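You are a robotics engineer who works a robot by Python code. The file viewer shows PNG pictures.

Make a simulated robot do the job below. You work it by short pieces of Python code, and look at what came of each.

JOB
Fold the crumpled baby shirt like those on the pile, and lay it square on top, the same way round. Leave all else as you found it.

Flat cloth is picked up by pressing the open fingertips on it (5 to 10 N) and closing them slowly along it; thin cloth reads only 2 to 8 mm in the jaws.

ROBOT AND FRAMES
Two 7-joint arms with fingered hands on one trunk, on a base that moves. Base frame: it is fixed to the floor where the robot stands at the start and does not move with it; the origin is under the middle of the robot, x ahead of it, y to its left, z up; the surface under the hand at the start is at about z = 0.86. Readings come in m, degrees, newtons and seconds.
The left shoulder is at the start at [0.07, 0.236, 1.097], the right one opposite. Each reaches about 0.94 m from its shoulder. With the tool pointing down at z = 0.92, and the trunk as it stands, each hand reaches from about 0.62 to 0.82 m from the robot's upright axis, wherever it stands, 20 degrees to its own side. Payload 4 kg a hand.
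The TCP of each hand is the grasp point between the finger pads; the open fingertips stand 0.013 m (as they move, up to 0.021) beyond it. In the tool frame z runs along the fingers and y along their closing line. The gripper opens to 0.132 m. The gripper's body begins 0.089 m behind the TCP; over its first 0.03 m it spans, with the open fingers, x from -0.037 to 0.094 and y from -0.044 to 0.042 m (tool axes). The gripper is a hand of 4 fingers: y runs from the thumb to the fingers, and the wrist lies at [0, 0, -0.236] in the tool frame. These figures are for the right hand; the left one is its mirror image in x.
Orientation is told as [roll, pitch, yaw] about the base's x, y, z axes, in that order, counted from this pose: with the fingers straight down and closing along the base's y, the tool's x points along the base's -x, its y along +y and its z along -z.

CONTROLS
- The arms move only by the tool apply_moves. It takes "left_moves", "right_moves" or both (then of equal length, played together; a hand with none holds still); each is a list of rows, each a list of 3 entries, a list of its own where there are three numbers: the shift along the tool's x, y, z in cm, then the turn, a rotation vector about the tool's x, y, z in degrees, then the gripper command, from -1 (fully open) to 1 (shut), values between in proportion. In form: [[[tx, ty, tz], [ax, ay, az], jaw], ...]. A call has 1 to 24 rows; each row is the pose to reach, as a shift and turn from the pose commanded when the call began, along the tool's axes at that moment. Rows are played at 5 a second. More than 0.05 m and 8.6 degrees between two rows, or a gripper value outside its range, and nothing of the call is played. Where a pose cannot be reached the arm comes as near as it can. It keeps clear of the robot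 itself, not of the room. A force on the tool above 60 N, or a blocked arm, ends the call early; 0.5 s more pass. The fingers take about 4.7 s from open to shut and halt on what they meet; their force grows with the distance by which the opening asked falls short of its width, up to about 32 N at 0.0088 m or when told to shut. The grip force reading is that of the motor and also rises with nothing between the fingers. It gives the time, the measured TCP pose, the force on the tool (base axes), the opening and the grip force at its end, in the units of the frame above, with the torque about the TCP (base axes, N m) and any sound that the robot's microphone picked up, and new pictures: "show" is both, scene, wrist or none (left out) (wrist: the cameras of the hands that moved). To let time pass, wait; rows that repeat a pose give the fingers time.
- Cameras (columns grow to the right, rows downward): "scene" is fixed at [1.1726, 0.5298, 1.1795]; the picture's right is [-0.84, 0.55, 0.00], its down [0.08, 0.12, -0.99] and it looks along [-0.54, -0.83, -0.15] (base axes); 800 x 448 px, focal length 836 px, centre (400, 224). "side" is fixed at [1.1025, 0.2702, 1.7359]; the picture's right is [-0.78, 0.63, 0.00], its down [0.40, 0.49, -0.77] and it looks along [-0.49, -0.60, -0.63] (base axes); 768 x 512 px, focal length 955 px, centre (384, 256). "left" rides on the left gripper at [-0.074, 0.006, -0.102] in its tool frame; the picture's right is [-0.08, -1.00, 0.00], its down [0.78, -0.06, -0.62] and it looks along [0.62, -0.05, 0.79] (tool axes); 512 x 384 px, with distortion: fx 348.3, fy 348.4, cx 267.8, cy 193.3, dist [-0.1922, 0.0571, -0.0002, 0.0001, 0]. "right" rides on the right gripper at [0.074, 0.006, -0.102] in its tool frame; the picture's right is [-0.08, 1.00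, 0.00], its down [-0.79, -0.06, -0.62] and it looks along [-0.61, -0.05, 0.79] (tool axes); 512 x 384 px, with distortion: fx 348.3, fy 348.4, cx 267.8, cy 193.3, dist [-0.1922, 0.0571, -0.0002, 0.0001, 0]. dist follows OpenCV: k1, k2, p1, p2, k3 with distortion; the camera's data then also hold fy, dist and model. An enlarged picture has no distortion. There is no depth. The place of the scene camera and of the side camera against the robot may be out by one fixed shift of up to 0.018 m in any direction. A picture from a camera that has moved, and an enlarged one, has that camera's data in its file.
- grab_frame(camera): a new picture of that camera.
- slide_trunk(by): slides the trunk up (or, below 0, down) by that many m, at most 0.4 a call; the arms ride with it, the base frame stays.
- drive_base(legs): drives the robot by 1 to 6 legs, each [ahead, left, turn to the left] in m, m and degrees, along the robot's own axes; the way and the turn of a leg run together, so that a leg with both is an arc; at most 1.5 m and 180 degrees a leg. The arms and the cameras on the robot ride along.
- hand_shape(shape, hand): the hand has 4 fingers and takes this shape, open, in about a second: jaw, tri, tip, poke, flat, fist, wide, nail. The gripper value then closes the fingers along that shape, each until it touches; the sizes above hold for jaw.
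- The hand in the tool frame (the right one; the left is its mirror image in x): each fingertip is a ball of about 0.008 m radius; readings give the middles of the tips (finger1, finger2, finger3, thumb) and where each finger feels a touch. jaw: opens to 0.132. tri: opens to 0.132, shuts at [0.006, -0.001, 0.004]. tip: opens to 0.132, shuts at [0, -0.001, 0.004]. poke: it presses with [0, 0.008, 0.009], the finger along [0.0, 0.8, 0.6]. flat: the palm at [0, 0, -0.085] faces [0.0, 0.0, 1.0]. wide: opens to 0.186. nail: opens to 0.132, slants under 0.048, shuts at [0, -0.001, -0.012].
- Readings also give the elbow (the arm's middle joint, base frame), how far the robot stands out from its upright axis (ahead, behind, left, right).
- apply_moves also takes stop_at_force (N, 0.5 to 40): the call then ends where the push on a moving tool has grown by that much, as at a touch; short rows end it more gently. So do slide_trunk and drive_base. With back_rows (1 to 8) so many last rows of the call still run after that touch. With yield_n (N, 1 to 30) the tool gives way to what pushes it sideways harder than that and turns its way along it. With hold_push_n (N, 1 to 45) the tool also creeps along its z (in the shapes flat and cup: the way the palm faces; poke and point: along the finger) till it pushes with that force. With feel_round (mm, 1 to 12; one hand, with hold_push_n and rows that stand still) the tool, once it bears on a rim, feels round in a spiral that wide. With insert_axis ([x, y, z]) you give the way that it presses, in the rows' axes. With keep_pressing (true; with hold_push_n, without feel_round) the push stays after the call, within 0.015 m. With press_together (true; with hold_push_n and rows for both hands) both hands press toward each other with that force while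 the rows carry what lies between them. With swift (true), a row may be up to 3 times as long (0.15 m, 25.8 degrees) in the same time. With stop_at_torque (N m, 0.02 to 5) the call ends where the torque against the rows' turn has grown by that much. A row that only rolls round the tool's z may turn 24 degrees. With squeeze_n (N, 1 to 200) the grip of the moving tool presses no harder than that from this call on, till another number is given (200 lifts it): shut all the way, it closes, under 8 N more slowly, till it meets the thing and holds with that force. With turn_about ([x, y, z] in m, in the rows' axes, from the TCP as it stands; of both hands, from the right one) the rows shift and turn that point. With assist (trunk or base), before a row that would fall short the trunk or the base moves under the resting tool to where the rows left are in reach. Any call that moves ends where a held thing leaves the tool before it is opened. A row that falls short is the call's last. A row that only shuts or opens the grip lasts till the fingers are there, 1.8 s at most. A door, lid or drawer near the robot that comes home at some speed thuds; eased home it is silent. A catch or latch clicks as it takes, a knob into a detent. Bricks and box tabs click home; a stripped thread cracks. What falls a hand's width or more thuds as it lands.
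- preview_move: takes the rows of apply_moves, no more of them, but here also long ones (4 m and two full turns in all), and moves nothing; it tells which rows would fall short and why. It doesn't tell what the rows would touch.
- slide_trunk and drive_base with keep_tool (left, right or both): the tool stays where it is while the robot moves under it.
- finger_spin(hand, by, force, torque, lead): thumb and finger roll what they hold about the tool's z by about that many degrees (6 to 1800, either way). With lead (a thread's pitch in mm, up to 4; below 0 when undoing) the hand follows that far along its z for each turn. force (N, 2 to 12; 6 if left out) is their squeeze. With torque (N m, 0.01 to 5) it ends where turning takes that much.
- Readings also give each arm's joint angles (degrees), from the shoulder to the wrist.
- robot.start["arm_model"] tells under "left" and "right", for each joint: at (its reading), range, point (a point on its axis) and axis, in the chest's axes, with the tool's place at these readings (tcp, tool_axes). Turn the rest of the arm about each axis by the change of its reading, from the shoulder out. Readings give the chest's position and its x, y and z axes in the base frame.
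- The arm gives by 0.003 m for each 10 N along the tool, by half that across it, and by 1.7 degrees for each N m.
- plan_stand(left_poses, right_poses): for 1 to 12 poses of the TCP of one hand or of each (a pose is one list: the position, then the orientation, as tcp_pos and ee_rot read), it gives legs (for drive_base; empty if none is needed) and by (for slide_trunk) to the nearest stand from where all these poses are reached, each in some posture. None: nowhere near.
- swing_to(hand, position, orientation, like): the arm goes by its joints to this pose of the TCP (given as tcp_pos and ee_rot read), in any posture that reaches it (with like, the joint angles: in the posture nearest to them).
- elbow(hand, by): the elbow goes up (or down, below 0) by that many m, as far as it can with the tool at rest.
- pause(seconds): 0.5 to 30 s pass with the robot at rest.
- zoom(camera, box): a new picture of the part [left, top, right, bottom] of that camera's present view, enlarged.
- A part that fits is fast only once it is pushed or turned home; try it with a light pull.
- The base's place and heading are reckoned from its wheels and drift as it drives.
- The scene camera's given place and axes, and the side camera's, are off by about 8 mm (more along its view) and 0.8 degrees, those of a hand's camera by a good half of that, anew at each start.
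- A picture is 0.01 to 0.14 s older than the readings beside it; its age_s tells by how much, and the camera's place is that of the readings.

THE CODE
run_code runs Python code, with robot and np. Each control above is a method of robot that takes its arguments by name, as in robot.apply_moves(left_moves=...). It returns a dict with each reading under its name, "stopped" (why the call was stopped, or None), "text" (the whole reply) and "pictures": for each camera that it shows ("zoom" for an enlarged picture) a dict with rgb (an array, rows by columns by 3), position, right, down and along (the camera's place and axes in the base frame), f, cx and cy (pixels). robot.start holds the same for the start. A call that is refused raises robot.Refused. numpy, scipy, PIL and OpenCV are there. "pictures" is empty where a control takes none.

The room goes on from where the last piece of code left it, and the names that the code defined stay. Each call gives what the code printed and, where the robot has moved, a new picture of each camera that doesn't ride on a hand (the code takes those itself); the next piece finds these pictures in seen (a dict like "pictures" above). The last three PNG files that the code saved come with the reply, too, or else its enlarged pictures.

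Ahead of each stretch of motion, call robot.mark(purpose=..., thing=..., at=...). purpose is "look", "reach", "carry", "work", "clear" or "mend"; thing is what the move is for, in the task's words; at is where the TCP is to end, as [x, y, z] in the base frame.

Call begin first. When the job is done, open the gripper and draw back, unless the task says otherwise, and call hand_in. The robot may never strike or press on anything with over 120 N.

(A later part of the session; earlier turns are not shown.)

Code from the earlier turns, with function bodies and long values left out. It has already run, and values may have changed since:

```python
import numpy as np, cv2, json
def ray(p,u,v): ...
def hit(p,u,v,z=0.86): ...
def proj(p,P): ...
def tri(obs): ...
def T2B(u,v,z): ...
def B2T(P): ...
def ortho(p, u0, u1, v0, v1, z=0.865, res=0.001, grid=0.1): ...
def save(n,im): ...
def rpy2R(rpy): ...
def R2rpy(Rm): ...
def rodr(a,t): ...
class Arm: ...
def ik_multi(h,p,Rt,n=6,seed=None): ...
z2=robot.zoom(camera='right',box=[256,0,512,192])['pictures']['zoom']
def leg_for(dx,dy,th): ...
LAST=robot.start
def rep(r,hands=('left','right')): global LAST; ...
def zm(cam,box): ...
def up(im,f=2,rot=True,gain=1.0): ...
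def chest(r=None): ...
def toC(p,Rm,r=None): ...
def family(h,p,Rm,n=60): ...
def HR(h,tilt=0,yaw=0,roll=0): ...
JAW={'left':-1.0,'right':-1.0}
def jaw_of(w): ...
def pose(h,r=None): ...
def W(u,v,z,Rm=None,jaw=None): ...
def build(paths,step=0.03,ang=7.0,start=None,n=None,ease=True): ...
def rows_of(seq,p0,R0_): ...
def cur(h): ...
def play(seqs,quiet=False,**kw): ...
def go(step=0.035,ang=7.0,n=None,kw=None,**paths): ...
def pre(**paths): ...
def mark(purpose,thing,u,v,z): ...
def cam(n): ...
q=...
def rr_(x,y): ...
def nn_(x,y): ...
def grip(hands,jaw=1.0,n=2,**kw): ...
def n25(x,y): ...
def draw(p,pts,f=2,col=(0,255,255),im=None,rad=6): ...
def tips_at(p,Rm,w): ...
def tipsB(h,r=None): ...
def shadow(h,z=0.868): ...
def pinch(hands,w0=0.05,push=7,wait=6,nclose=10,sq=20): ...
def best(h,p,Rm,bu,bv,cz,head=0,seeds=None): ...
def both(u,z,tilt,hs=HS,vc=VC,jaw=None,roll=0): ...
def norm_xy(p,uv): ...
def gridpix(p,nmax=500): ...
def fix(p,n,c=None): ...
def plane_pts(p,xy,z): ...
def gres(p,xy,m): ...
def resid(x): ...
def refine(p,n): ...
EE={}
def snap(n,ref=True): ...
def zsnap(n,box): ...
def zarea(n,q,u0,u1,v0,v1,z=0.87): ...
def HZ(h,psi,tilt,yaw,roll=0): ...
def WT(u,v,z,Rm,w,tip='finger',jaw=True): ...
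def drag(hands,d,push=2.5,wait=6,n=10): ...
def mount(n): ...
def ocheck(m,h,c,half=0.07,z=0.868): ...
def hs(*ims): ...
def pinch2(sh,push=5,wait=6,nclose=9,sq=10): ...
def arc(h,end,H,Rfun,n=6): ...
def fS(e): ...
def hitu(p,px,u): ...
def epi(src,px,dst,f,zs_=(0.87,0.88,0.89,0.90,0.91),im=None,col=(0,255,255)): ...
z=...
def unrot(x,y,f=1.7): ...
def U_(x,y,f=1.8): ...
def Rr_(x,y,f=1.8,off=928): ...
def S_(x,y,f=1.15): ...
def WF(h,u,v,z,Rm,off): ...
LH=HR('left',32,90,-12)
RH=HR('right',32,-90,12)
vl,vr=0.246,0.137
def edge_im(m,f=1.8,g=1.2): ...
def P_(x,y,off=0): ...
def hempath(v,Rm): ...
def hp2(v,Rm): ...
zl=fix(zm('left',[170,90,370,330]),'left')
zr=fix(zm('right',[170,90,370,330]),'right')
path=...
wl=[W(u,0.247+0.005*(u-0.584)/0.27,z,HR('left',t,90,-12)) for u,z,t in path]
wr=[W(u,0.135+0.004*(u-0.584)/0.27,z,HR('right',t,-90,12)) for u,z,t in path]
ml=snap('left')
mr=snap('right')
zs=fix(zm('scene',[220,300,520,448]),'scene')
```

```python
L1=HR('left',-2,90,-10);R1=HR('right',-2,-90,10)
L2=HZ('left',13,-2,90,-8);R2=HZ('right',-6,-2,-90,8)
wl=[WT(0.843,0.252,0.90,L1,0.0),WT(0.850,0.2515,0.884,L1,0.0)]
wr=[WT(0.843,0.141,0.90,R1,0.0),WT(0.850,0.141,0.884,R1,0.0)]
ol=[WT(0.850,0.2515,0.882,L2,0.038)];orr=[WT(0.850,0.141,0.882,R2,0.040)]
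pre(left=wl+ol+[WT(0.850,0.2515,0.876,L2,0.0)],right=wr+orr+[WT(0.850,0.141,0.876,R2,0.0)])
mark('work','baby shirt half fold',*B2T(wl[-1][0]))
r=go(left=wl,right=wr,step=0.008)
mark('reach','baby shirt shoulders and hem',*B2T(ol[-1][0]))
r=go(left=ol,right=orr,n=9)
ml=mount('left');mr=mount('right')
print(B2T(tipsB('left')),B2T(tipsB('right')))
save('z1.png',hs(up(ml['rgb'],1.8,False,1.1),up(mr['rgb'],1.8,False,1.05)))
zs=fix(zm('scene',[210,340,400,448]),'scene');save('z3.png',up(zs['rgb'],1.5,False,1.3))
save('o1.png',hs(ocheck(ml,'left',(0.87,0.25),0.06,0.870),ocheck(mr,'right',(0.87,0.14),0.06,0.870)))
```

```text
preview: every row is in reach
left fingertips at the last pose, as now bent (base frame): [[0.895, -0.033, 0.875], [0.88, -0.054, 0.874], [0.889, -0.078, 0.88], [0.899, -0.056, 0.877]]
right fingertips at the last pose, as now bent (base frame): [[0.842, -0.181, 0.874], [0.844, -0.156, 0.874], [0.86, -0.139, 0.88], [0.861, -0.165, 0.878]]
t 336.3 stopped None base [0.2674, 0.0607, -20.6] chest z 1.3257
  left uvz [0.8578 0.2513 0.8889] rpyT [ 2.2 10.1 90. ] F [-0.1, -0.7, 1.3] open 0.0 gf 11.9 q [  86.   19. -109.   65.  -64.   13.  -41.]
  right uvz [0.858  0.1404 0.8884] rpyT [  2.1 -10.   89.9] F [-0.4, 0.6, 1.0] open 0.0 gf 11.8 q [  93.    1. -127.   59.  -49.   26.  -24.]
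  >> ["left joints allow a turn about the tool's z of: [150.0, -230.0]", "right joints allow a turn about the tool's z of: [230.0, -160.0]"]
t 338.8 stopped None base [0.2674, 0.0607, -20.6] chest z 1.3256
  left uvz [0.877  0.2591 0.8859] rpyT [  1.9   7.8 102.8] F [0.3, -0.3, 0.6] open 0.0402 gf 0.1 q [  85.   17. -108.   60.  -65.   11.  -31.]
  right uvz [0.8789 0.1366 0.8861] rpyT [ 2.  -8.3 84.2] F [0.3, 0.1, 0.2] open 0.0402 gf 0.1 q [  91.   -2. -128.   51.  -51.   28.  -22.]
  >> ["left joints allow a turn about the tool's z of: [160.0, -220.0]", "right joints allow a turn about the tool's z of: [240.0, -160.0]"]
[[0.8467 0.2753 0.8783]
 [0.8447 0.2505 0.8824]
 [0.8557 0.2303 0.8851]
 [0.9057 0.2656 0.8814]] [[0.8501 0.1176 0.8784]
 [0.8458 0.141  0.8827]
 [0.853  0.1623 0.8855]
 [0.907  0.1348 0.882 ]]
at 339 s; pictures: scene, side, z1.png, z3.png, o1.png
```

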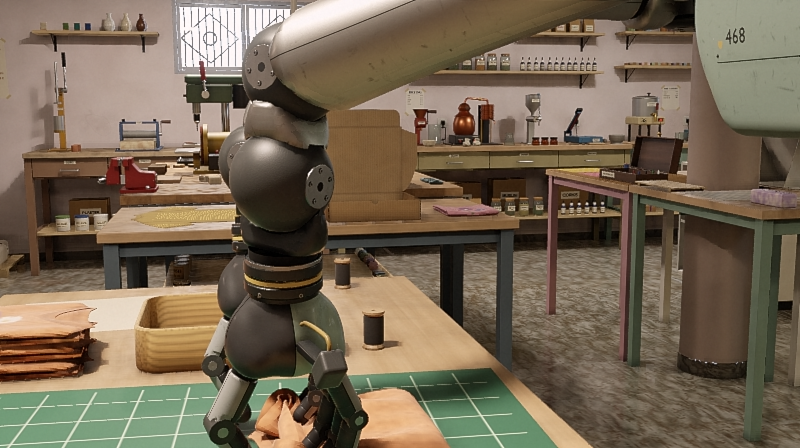

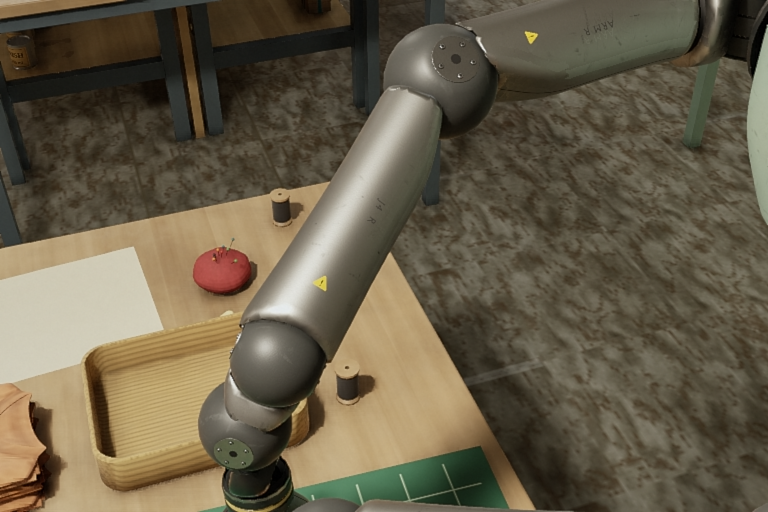

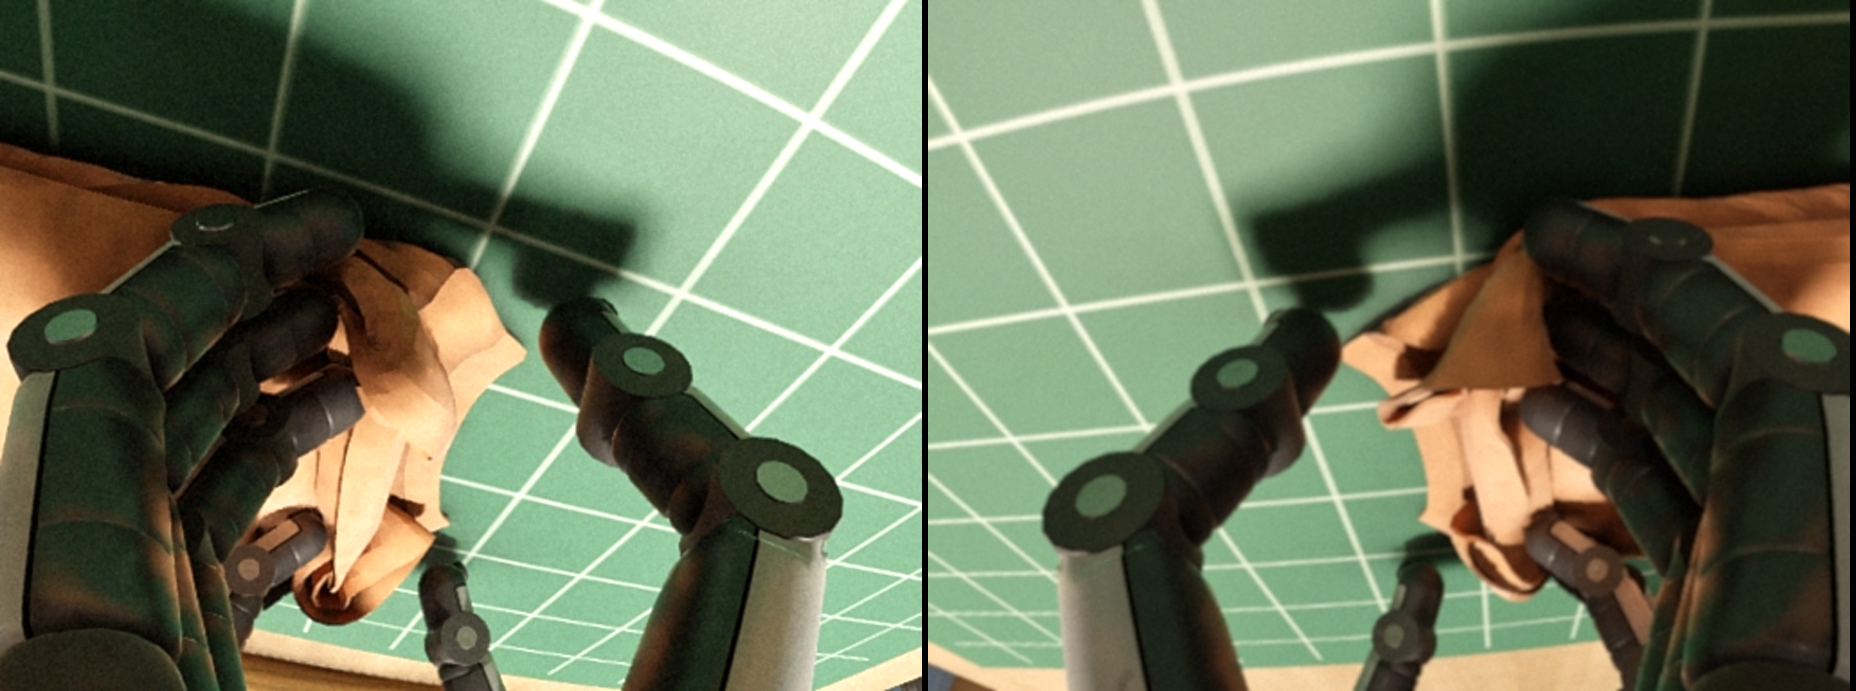

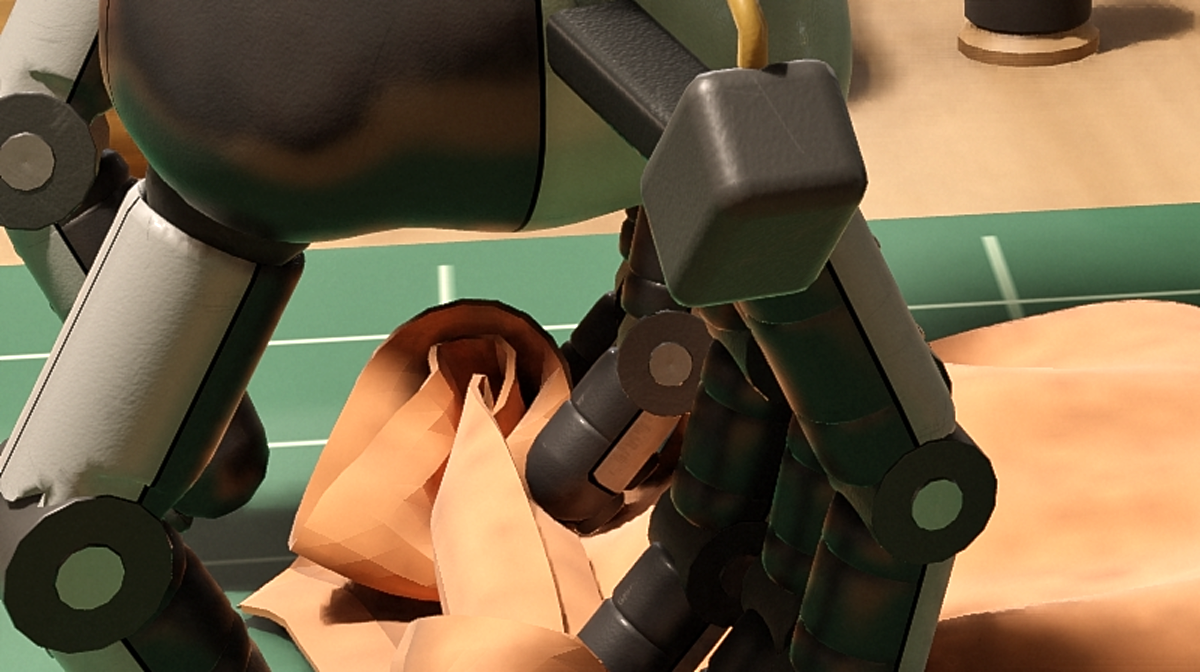

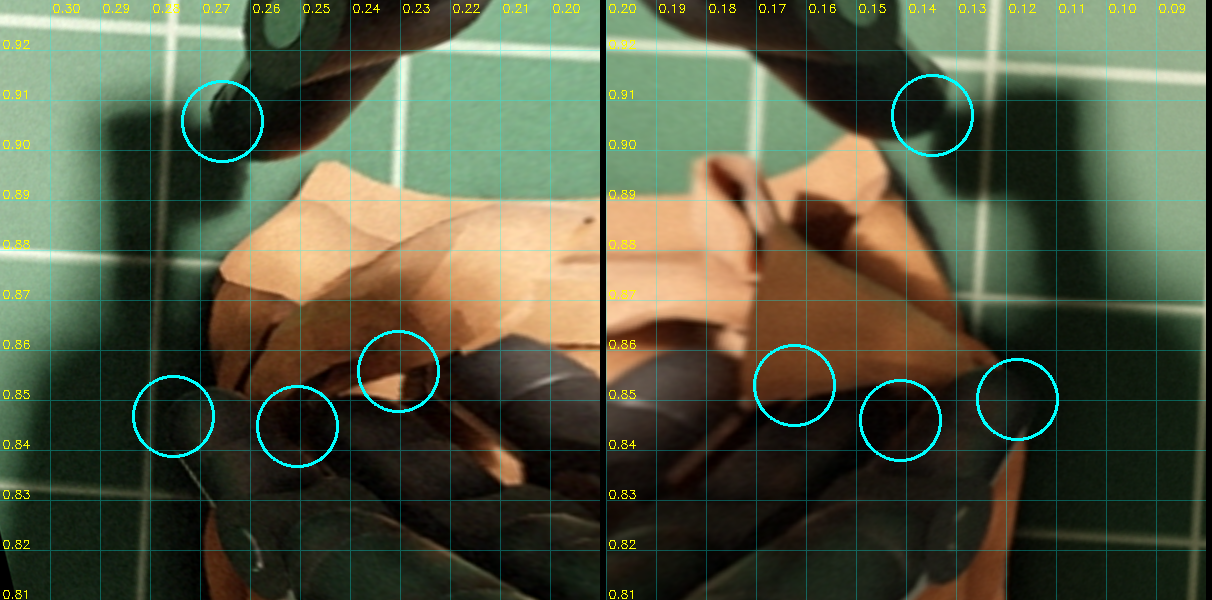

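```python
import inspect
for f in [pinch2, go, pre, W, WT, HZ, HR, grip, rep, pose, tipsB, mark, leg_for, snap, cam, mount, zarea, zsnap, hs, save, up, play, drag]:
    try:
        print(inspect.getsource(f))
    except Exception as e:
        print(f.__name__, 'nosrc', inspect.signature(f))
```

```text
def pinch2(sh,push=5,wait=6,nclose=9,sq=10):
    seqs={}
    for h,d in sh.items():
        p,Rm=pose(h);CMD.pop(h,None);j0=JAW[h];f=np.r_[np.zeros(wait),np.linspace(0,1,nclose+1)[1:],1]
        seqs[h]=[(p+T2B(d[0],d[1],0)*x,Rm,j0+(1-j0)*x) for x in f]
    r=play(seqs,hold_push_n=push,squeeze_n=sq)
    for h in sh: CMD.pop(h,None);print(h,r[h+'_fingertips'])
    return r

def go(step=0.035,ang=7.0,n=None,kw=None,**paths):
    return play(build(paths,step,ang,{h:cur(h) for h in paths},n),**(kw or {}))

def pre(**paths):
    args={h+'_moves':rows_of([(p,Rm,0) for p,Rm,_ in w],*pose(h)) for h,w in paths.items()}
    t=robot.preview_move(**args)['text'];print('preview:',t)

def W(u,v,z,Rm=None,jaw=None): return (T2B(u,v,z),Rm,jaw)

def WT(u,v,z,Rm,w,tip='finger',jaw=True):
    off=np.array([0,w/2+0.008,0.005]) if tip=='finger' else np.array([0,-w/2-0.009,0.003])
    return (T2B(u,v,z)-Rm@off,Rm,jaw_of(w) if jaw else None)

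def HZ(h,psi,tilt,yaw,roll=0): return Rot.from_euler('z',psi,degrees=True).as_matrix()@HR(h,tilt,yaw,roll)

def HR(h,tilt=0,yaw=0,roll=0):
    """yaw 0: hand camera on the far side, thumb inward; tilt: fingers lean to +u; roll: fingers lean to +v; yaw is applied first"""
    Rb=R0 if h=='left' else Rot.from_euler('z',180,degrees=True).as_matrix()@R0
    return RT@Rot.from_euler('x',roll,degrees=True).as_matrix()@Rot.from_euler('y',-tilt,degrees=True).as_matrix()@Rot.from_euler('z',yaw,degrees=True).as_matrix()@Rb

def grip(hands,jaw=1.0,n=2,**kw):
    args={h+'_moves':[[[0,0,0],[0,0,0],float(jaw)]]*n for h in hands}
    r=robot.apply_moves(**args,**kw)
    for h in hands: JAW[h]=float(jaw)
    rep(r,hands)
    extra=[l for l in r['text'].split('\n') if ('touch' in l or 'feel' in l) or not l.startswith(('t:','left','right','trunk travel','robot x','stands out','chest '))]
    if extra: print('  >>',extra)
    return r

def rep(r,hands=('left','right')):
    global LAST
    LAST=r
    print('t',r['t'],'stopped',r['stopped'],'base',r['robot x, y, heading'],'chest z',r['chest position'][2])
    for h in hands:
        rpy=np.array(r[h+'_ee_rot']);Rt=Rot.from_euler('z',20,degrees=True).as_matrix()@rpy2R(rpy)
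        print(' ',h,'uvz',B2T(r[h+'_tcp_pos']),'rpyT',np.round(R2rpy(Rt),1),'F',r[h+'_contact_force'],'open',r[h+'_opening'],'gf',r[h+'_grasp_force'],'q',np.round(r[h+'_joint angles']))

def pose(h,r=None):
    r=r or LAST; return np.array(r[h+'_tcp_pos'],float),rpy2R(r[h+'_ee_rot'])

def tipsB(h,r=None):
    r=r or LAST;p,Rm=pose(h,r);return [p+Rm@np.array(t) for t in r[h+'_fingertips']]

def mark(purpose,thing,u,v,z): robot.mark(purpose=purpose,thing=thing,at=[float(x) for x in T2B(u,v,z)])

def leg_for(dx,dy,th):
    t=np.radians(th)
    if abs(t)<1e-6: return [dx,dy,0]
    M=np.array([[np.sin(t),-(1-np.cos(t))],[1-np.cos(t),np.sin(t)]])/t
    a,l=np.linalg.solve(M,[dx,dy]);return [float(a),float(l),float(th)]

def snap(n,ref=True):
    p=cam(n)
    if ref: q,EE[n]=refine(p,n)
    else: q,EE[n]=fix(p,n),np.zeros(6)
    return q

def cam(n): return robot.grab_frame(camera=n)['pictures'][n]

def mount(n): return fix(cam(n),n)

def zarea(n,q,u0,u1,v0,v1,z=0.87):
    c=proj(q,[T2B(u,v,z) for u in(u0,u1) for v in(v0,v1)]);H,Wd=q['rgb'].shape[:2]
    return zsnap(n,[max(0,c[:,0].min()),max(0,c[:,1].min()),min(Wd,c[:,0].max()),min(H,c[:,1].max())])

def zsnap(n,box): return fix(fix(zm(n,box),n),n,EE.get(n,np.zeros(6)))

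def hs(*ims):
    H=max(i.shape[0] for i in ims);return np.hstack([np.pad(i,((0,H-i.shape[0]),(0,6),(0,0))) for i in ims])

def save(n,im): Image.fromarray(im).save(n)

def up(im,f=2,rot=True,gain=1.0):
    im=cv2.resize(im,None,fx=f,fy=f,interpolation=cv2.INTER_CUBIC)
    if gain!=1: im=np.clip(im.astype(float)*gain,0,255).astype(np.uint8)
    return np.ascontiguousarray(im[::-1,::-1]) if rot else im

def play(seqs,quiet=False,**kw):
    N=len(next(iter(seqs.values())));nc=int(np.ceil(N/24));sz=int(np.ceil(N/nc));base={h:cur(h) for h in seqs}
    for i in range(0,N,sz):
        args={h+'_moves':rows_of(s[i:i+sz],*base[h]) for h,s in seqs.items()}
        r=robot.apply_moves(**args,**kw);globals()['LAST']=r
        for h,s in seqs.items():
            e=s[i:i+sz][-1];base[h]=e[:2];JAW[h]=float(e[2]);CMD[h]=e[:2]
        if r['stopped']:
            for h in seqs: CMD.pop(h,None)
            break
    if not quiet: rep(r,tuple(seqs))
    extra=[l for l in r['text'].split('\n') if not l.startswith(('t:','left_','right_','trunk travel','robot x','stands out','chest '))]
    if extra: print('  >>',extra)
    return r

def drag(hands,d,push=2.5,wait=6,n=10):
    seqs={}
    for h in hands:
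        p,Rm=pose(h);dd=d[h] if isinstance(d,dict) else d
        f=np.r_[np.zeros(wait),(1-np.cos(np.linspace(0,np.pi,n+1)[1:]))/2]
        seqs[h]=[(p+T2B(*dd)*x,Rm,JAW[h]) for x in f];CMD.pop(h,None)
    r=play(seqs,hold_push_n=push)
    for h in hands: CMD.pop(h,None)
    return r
at 339 s; pictures: none, as the robot has not moved
```

```python
sc=cam('scene');sd=cam('side');l=cam('left');r_=cam('right')
save('a.png',hs(sc['rgb'],sd['rgb']))
save('b.png',hs(up(l['rgb'],1.6),up(r_['rgb'],1.6)))
q=snap('side');z=zarea('side',q,0.70,0.95,0.08,0.32)
q2=snap('scene');z2=zarea('scene',q2,0.70,0.95,0.08,0.32,0.885)
save('c.png',hs(z['rgb'],z2['rgb']))
print(JAW, LAST['left_fingertips'],LAST['right_fingertips'])
for h in ('left','right'): print(h,[np.round(B2T(t),4) for t in tipsB(h)])
```

```text
Traceback (most recent call last):
  File "code132", line 4, in <module>
    q=snap('side');z=zarea('side',q,0.70,0.95,0.08,0.32)
                     ~~~~~^^^^^^^^^^^^^^^^^^^^^^^^^^^^^^
  File "code36", line 20, in zarea
    return zsnap(n,[max(0,c[:,0].min()),max(0,c[:,1].min()),min(Wd,c[:,0].max()),min(H,c[:,1].max())])
  File "code36", line 17, in zsnap
    def zsnap(n,box): return fix(fix(zm(n,box),n),n,EE.get(n,np.zeros(6)))
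                                     ~~^^^^^^^
  File "code8", line 2, in zm
    def zm(cam,box): return robot.zoom(camera=cam,box=[int(b) for b in box])['pictures']['zoom']
                            ~~~~~~~~~~^^^^^^^^^^^^^^^^^^^^^^^^^^^^^^^^^^^^^^
Refused: 522 is not a number from 0 to 512
at 339 s; pictures: a.png, b.png
```

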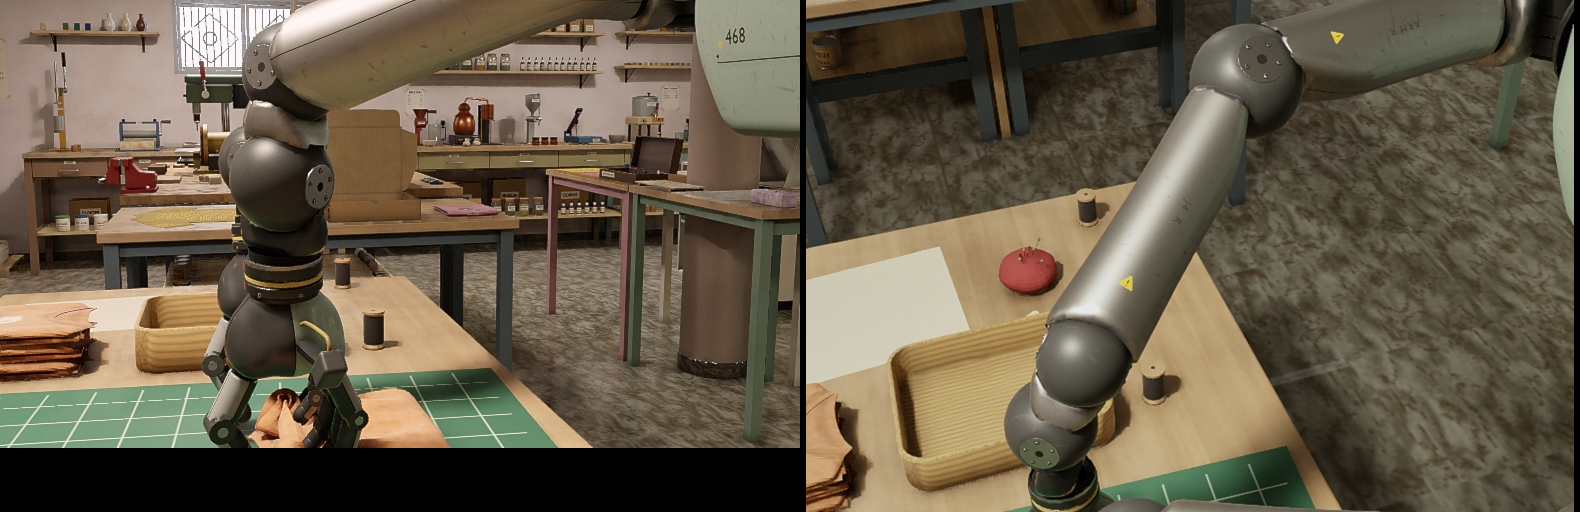

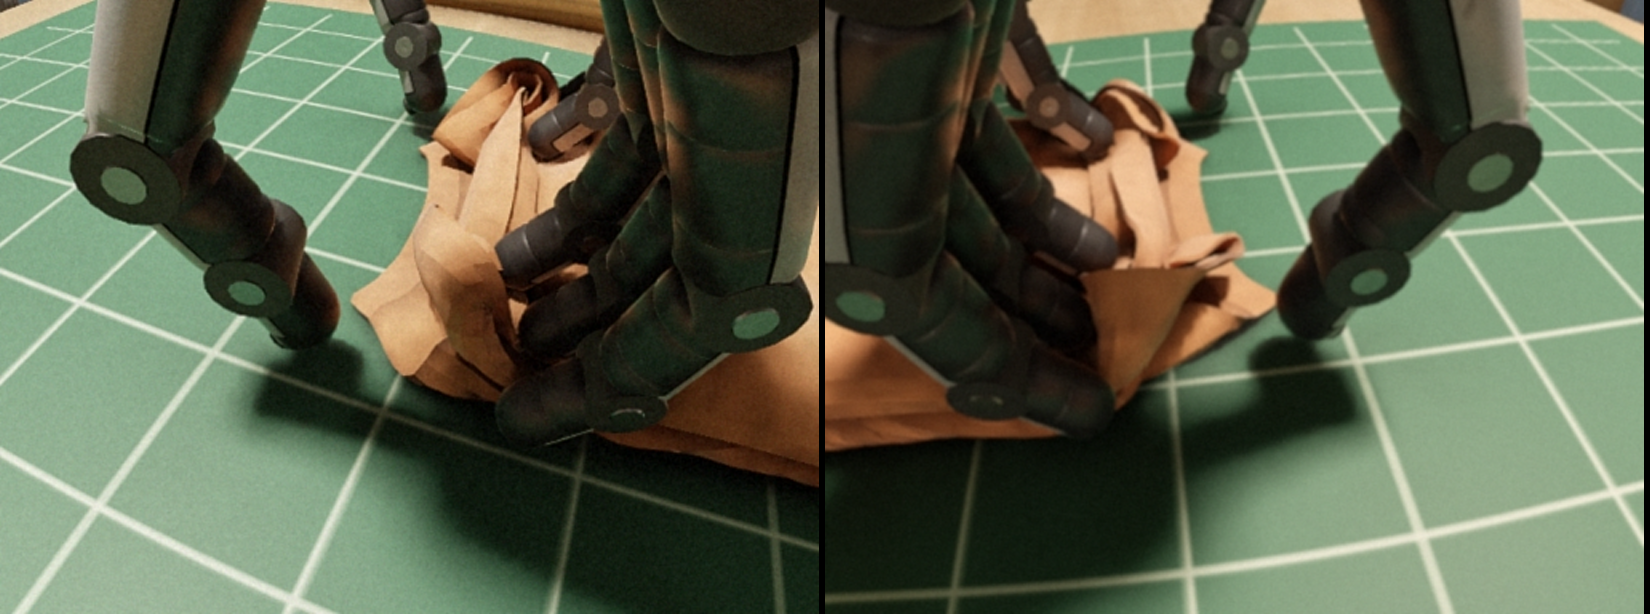

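```python
mark('reach','folded baby shirt (shoulders and hem)',0.858,0.2,0.88)
r=pinch2({'left':(-0.0195,-0.0045),'right':(-0.02,0.002)},push=5,wait=6,nclose=12,sq=14)
l=cam('left');r_=cam('right')
save('b.png',hs(up(l['rgb'],1.6,gain=1.3),up(r_['rgb'],1.6,gain=1.3)))
for h in ('left','right'): print(h,[np.round(B2T(t),4) for t in tipsB(h)])
print(r['text'])
```

```text
t 343.2 stopped None base [0.2674, 0.0607, -20.6] chest z 1.3258
  left uvz [0.8575 0.2533 0.8822] rpyT [  1.9   7.9 102.8] F [1.2, -0.5, 4.3] open 0.0063 gf 14.2 q [  84.   20. -106.   66.  -65.    8.  -28.]
  right uvz [0.8595 0.1398 0.882 ] rpyT [ 2.  -7.9 84.1] F [1.3, -0.1, 5.6] open 0.009 gf 14.2 q [  92.   -0. -126.   58.  -52.   24.  -19.]
  >> ["left joints allow a turn about the tool's z of: [170.0, -210.0]", "right joints allow a turn about the tool's z of: [230.0, -170.0]"]
left [[-0.023, 0.0035, 0.0028], [-0.0001, 0.0116, 0.0036], [0.0233, 0.0032, 0.0023], [-0.0001, -0.0083, 0.001]]
right [[0.0232, 0.0057, 0.0028], [0.0011, 0.0132, 0.0036], [-0.0232, 0.0077, 0.0035], [-0.0001, -0.0065, 0.0004]]
left [array([0.849 , 0.2743, 0.8764]), array([0.8461, 0.2503, 0.879 ]), array([0.8595, 0.2297, 0.8832]), array([0.8656, 0.255 , 0.8809])]
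right [array([0.8514, 0.1179, 0.8762]), array([0.8462, 0.1405, 0.8787]), array([0.8542, 0.1639, 0.882 ]), array([0.866 , 0.1393, 0.8814])]
t: 343.2
left_tcp_pos: [0.8924, -0.0553, 0.8822]
left_ee_rot: [1.9, 7.9, 82.8]
left_contact_force: [1.2, -0.5, 4.3]
left_wrist_torque: [0.05, 0.07, -0.03]
left_opening: 0.0063
left_grasp_force: 14.2
left_shape: jaw
left_fingertips: [[-0.023, 0.0035, 0.0028], [-0.0001, 0.0116, 0.0036], [0.0233, 0.0032, 0.0023], [-0.0001, -0.0083, 0.001]]
left_joint angles: [84.5, 19.5, -106.3, 66.3, -65.1, 7.7, -28.3]
left_elbow: [0.7639, 0.218, 1.2851]
right_tcp_pos: [0.8555, -0.1626, 0.882]
right_ee_rot: [2.0, -7.9, 64.1]
right_contact_force: [1.3, -0.1, 5.6]
right_wrist_torque: [0.02, 0.03, -0.01]
right_opening: 0.009
right_grasp_force: 14.2
right_shape: jaw
right_fingertips: [[0.0232, 0.0057, 0.0028], [0.0011, 0.0132, 0.0036], [-0.0232, 0.0077, 0.0035], [-0.0001, -0.0065, 0.0004]]
right_joint angles: [91.5, -0.2, -126.2, 57.5, -51.7, 24.3, -19.4]
right_elbow: [0.588, -0.284, 1.3169]
left joints allow a turn about the tool's z of: [170.0, -210.0]
right joints allow a turn about the tool's z of: [230.0, -170.0]
trunk travel left (down, up): [-0.805, 0.135]
robot x, y, heading: [0.2674, 0.0607, -20.6]
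stands out: [0.69, 0.29, 0.4, 0.3]
chest position: [0.2759, 0.0571, 1.3258]
chest axes: [[0.9359, -0.3521, -0.004], [0.3521, 0.936, -0.0006], [0.0039, -0.0009, 1.0]]
at 343 s; pictures: scene, side, b.png
```

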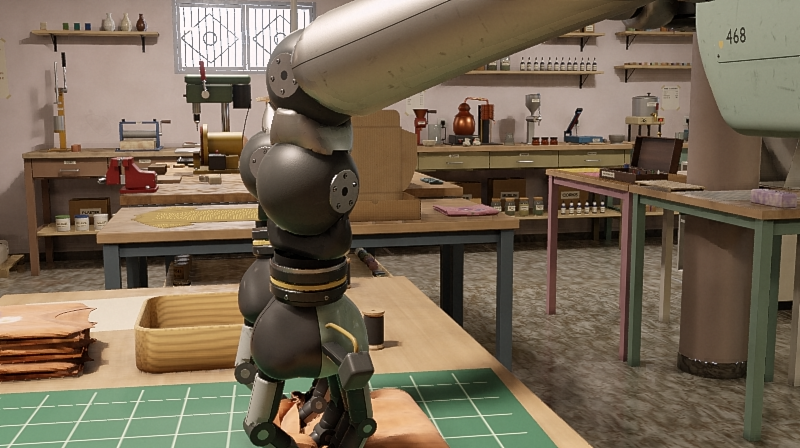

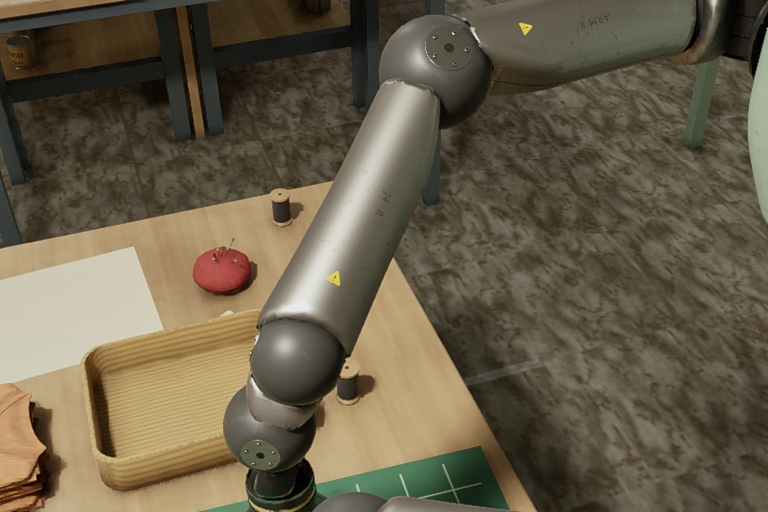

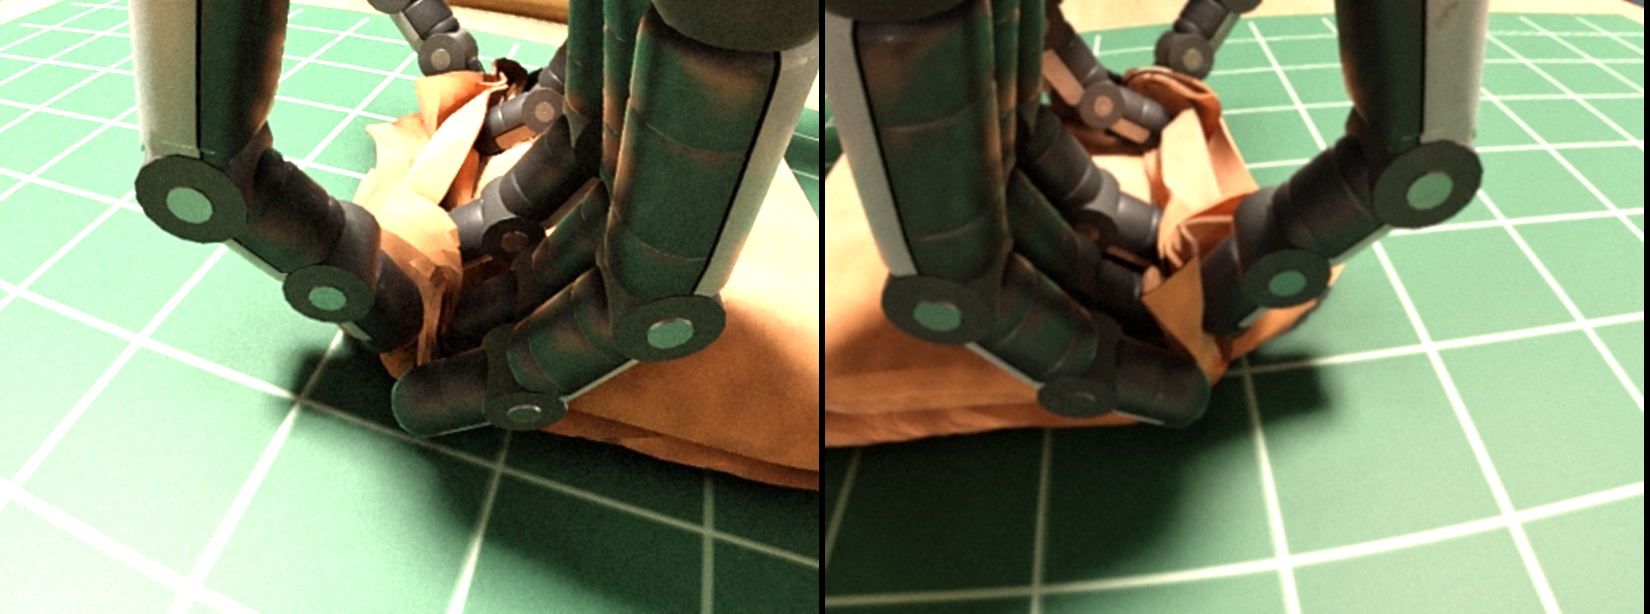

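```python
zl=zm('left',[150,110,390,290]);zr=zm('right',[150,110,390,290])
print(zl['rgb'].shape)
save('a.png',up(zl['rgb'],1.8,gain=1.1));save('b.png',up(zr['rgb'],1.8,gain=1.1))
zs=zm('scene',[230,350,400,448]);save('c.png',zs['rgb'])
```

```text
(384, 512, 3)
at 343 s; pictures: a.png, b.png, c.png
```

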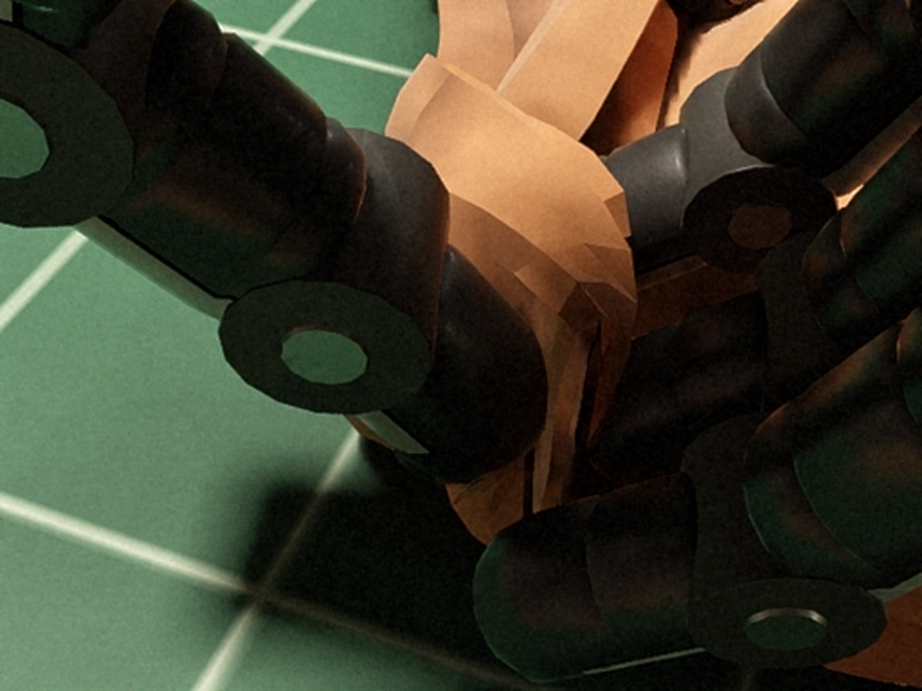

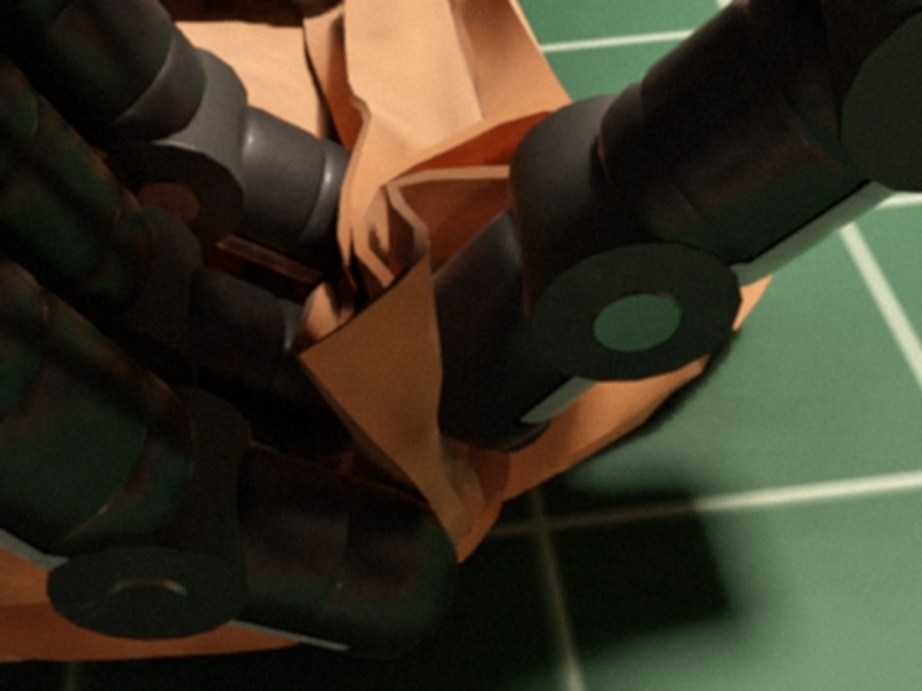

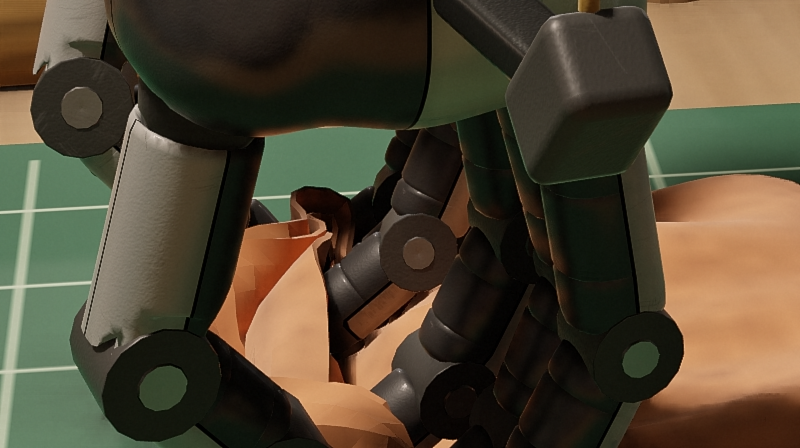

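```python
for t in (-8,-12,-16,-20):
    Lr=HZ('left',13,t,90,-8);Rr=HZ('right',-6,t,-90,8)
    print(t)
    pre(left=[WT(0.893,0.255,0.877,Lr,0.04,'thumb'),WT(0.866,0.252,0.877,Lr,0.006,'thumb')],right=[WT(0.893,0.142,0.877,Rr,0.04,'thumb'),WT(0.866,0.142,0.877,Rr,0.006,'thumb')])
m=robot.start['arm_model']
for j in m['left'] if isinstance(m['left'],list) else m['left'].items(): print(j)
```

```text
-8
preview: every row is in reach
left fingertips at the last pose, as now bent (base frame): [[0.887, -0.034, 0.875], [0.876, -0.056, 0.877], [0.881, -0.079, 0.881], [0.895, -0.058, 0.878]]
right fingertips at the last pose, as now bent (base frame): [[0.835, -0.175, 0.874], [0.839, -0.151, 0.876], [0.853, -0.133, 0.88], [0.856, -0.159, 0.878]]
-12
preview: every row is in reach
left fingertips at the last pose, as now bent (base frame): [[0.888, -0.034, 0.876], [0.876, -0.056, 0.879], [0.881, -0.079, 0.883], [0.895, -0.058, 0.878]]
right fingertips at the last pose, as now bent (base frame): [[0.835, -0.175, 0.875], [0.839, -0.151, 0.878], [0.853, -0.133, 0.881], [0.856, -0.16, 0.878]]
-16
preview: every row is in reach
left fingertips at the last pose, as now bent (base frame): [[0.888, -0.034, 0.877], [0.876, -0.055, 0.881], [0.882, -0.079, 0.884], [0.895, -0.058, 0.878]]
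right fingertips at the last pose, as now bent (base frame): [[0.835, -0.175, 0.877], [0.839, -0.151, 0.88], [0.853, -0.133, 0.883], [0.856, -0.16, 0.878]]
-20
preview: right hand would fall short: row 1, 2 (row 1: joint 3 at its end (1 is at the shoulder); short by 0.004 m and 6.0 degrees; another posture of the arm reaches the last pose; with assist the robot looks for a place from which the rows are in reach)
left fingertips at the last pose, as now bent (base frame): [[0.888, -0.034, 0.878], [0.877, -0.055, 0.882], [0.882, -0.079, 0.885], [0.895, -0.058, 0.879]]
right fingertips at the last pose, as now bent (base frame): [[0.836, -0.175, 0.878], [0.839, -0.152, 0.881], [0.854, -0.134, 0.884], [0.857, -0.16, 0.879]]
('at', [136.96, -14.4, -122.06, 63.33, -73.25, 60.11, -107.16])
('range', [[-66.0, 170.0], [-23.0, 147.0], [-147.0, 147.0], [2.0, 144.0], [-84.0, 84.0], [-115.0, 115.0], [-172.0, 172.0]])
('point', [[0.0668, 0.1647, 0.0001], [0.0668, 0.238, -0.0001], [0.1355, 0.2122, 0.074], [0.3035, 0.1263, 0.2306], [0.4628, -0.1059, 0.2184], [0.5279, -0.0865, 0.1791], [0.5278, -0.0868, 0.1241]])
('axis', [[0.0, -1.0, 0.0023], [-0.7329, 0.0015, 0.6804], [-0.659, 0.2472, -0.7104], [0.7109, 0.513, -0.481], [-0.4787, -0.1481, -0.8654], [-0.2884, 0.9575, -0.0043], [0.0017, 0.005, 1.0]])
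('slides', [False, False, False, False, False, False, False])
('tcp', [0.5275, -0.0877, -0.0572])
('tool_axes', [[-1.0, 0.007, 0.0017], [0.007, 1.0, -0.005], [-0.0017, -0.005, -1.0]])
at 343 s; pictures: scene, side
```

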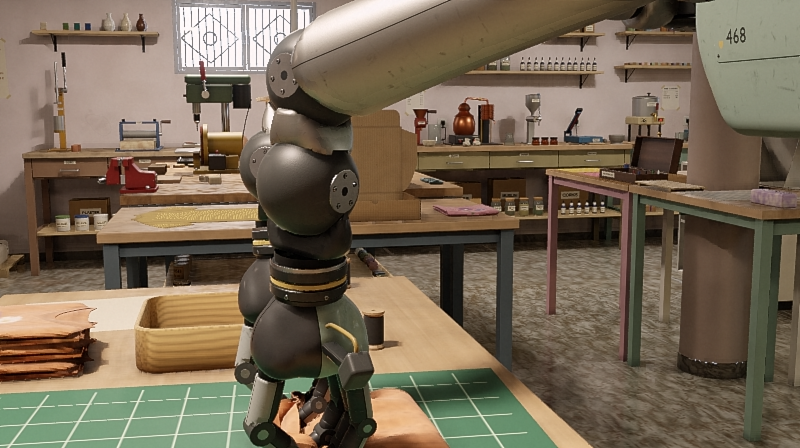

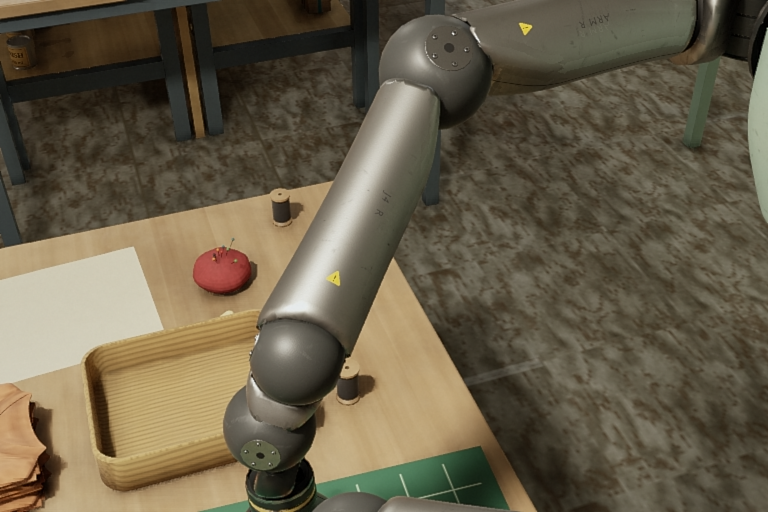

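```python
mark('mend','folded baby shirt (shoulders missed by the pinch)',0.878,0.2,0.885)
PS={'left':-2,'right':6};SG={'left':(90,-8),'right':(-90,8)}
def RH(h,t): return HZ(h,PS[h],t,*SG[h])
FP={'left':(0.846,0.2495),'right':(0.846,0.1415)}
paths={h:[WT(*FP[h],0.885,HZ(h,(PS[h]+{'left':13,'right':-6}[h])/2,-2,*SG[h]),0.026),WT(*FP[h],0.886,RH(h,-4),0.048),WT(*FP[h],0.8845,RH(h,-8),0.048)] for h in FP}
pre(**paths)
r=go(**paths,n=11)
for h in ('left','right'): print(h,[np.round(B2T(t),4) for t in tipsB(h)])
l=cam('left');r_=cam('right')
save('b.png',hs(up(l['rgb'],1.6,gain=1.1),up(r_['rgb'],1.6,gain=1.1)))
```

```text
preview: every row is in reach
left fingertips at the last pose, as now bent (base frame): [[0.915, -0.044, 0.878], [0.898, -0.062, 0.881], [0.897, -0.086, 0.885], [0.916, -0.069, 0.881]]
right fingertips at the last pose, as now bent (base frame): [[0.862, -0.183, 0.878], [0.861, -0.159, 0.88], [0.871, -0.139, 0.883], [0.879, -0.164, 0.881]]
t 346.9 stopped None base [0.2674, 0.0607, -20.6] chest z 1.3252
  left uvz [0.8775 0.2487 0.8832] rpyT [ 7.9  8.  88.2] F [0.3, 0.0, 0.3] open 0.048 gf 0.0 q [  85.    5. -117.   40.  -69.   28.  -53.]
  right uvz [0.8769 0.1457 0.8821] rpyT [ 8. -8. 96.] F [-0.6, 0.3, 0.7] open 0.0471 gf 0.0 q [  86.  -15. -143.   29.  -52.   52.  -36.]
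  >> ["left joints allow a turn about the tool's z of: [140.0, -250.0]", "right joints allow a turn about the tool's z of: [210.0, -140.0]"]
left [array([0.8458, 0.2727, 0.8793]), array([0.8451, 0.2498, 0.883 ]), array([0.8448, 0.2272, 0.8861]), array([0.9103, 0.2469, 0.8742])]
right [array([0.8463, 0.1194, 0.8781]), array([0.8451, 0.1424, 0.8799]), array([0.8426, 0.1655, 0.8855]), array([0.9091, 0.1503, 0.8735])]
at 347 s; pictures: scene, side, b.png
```

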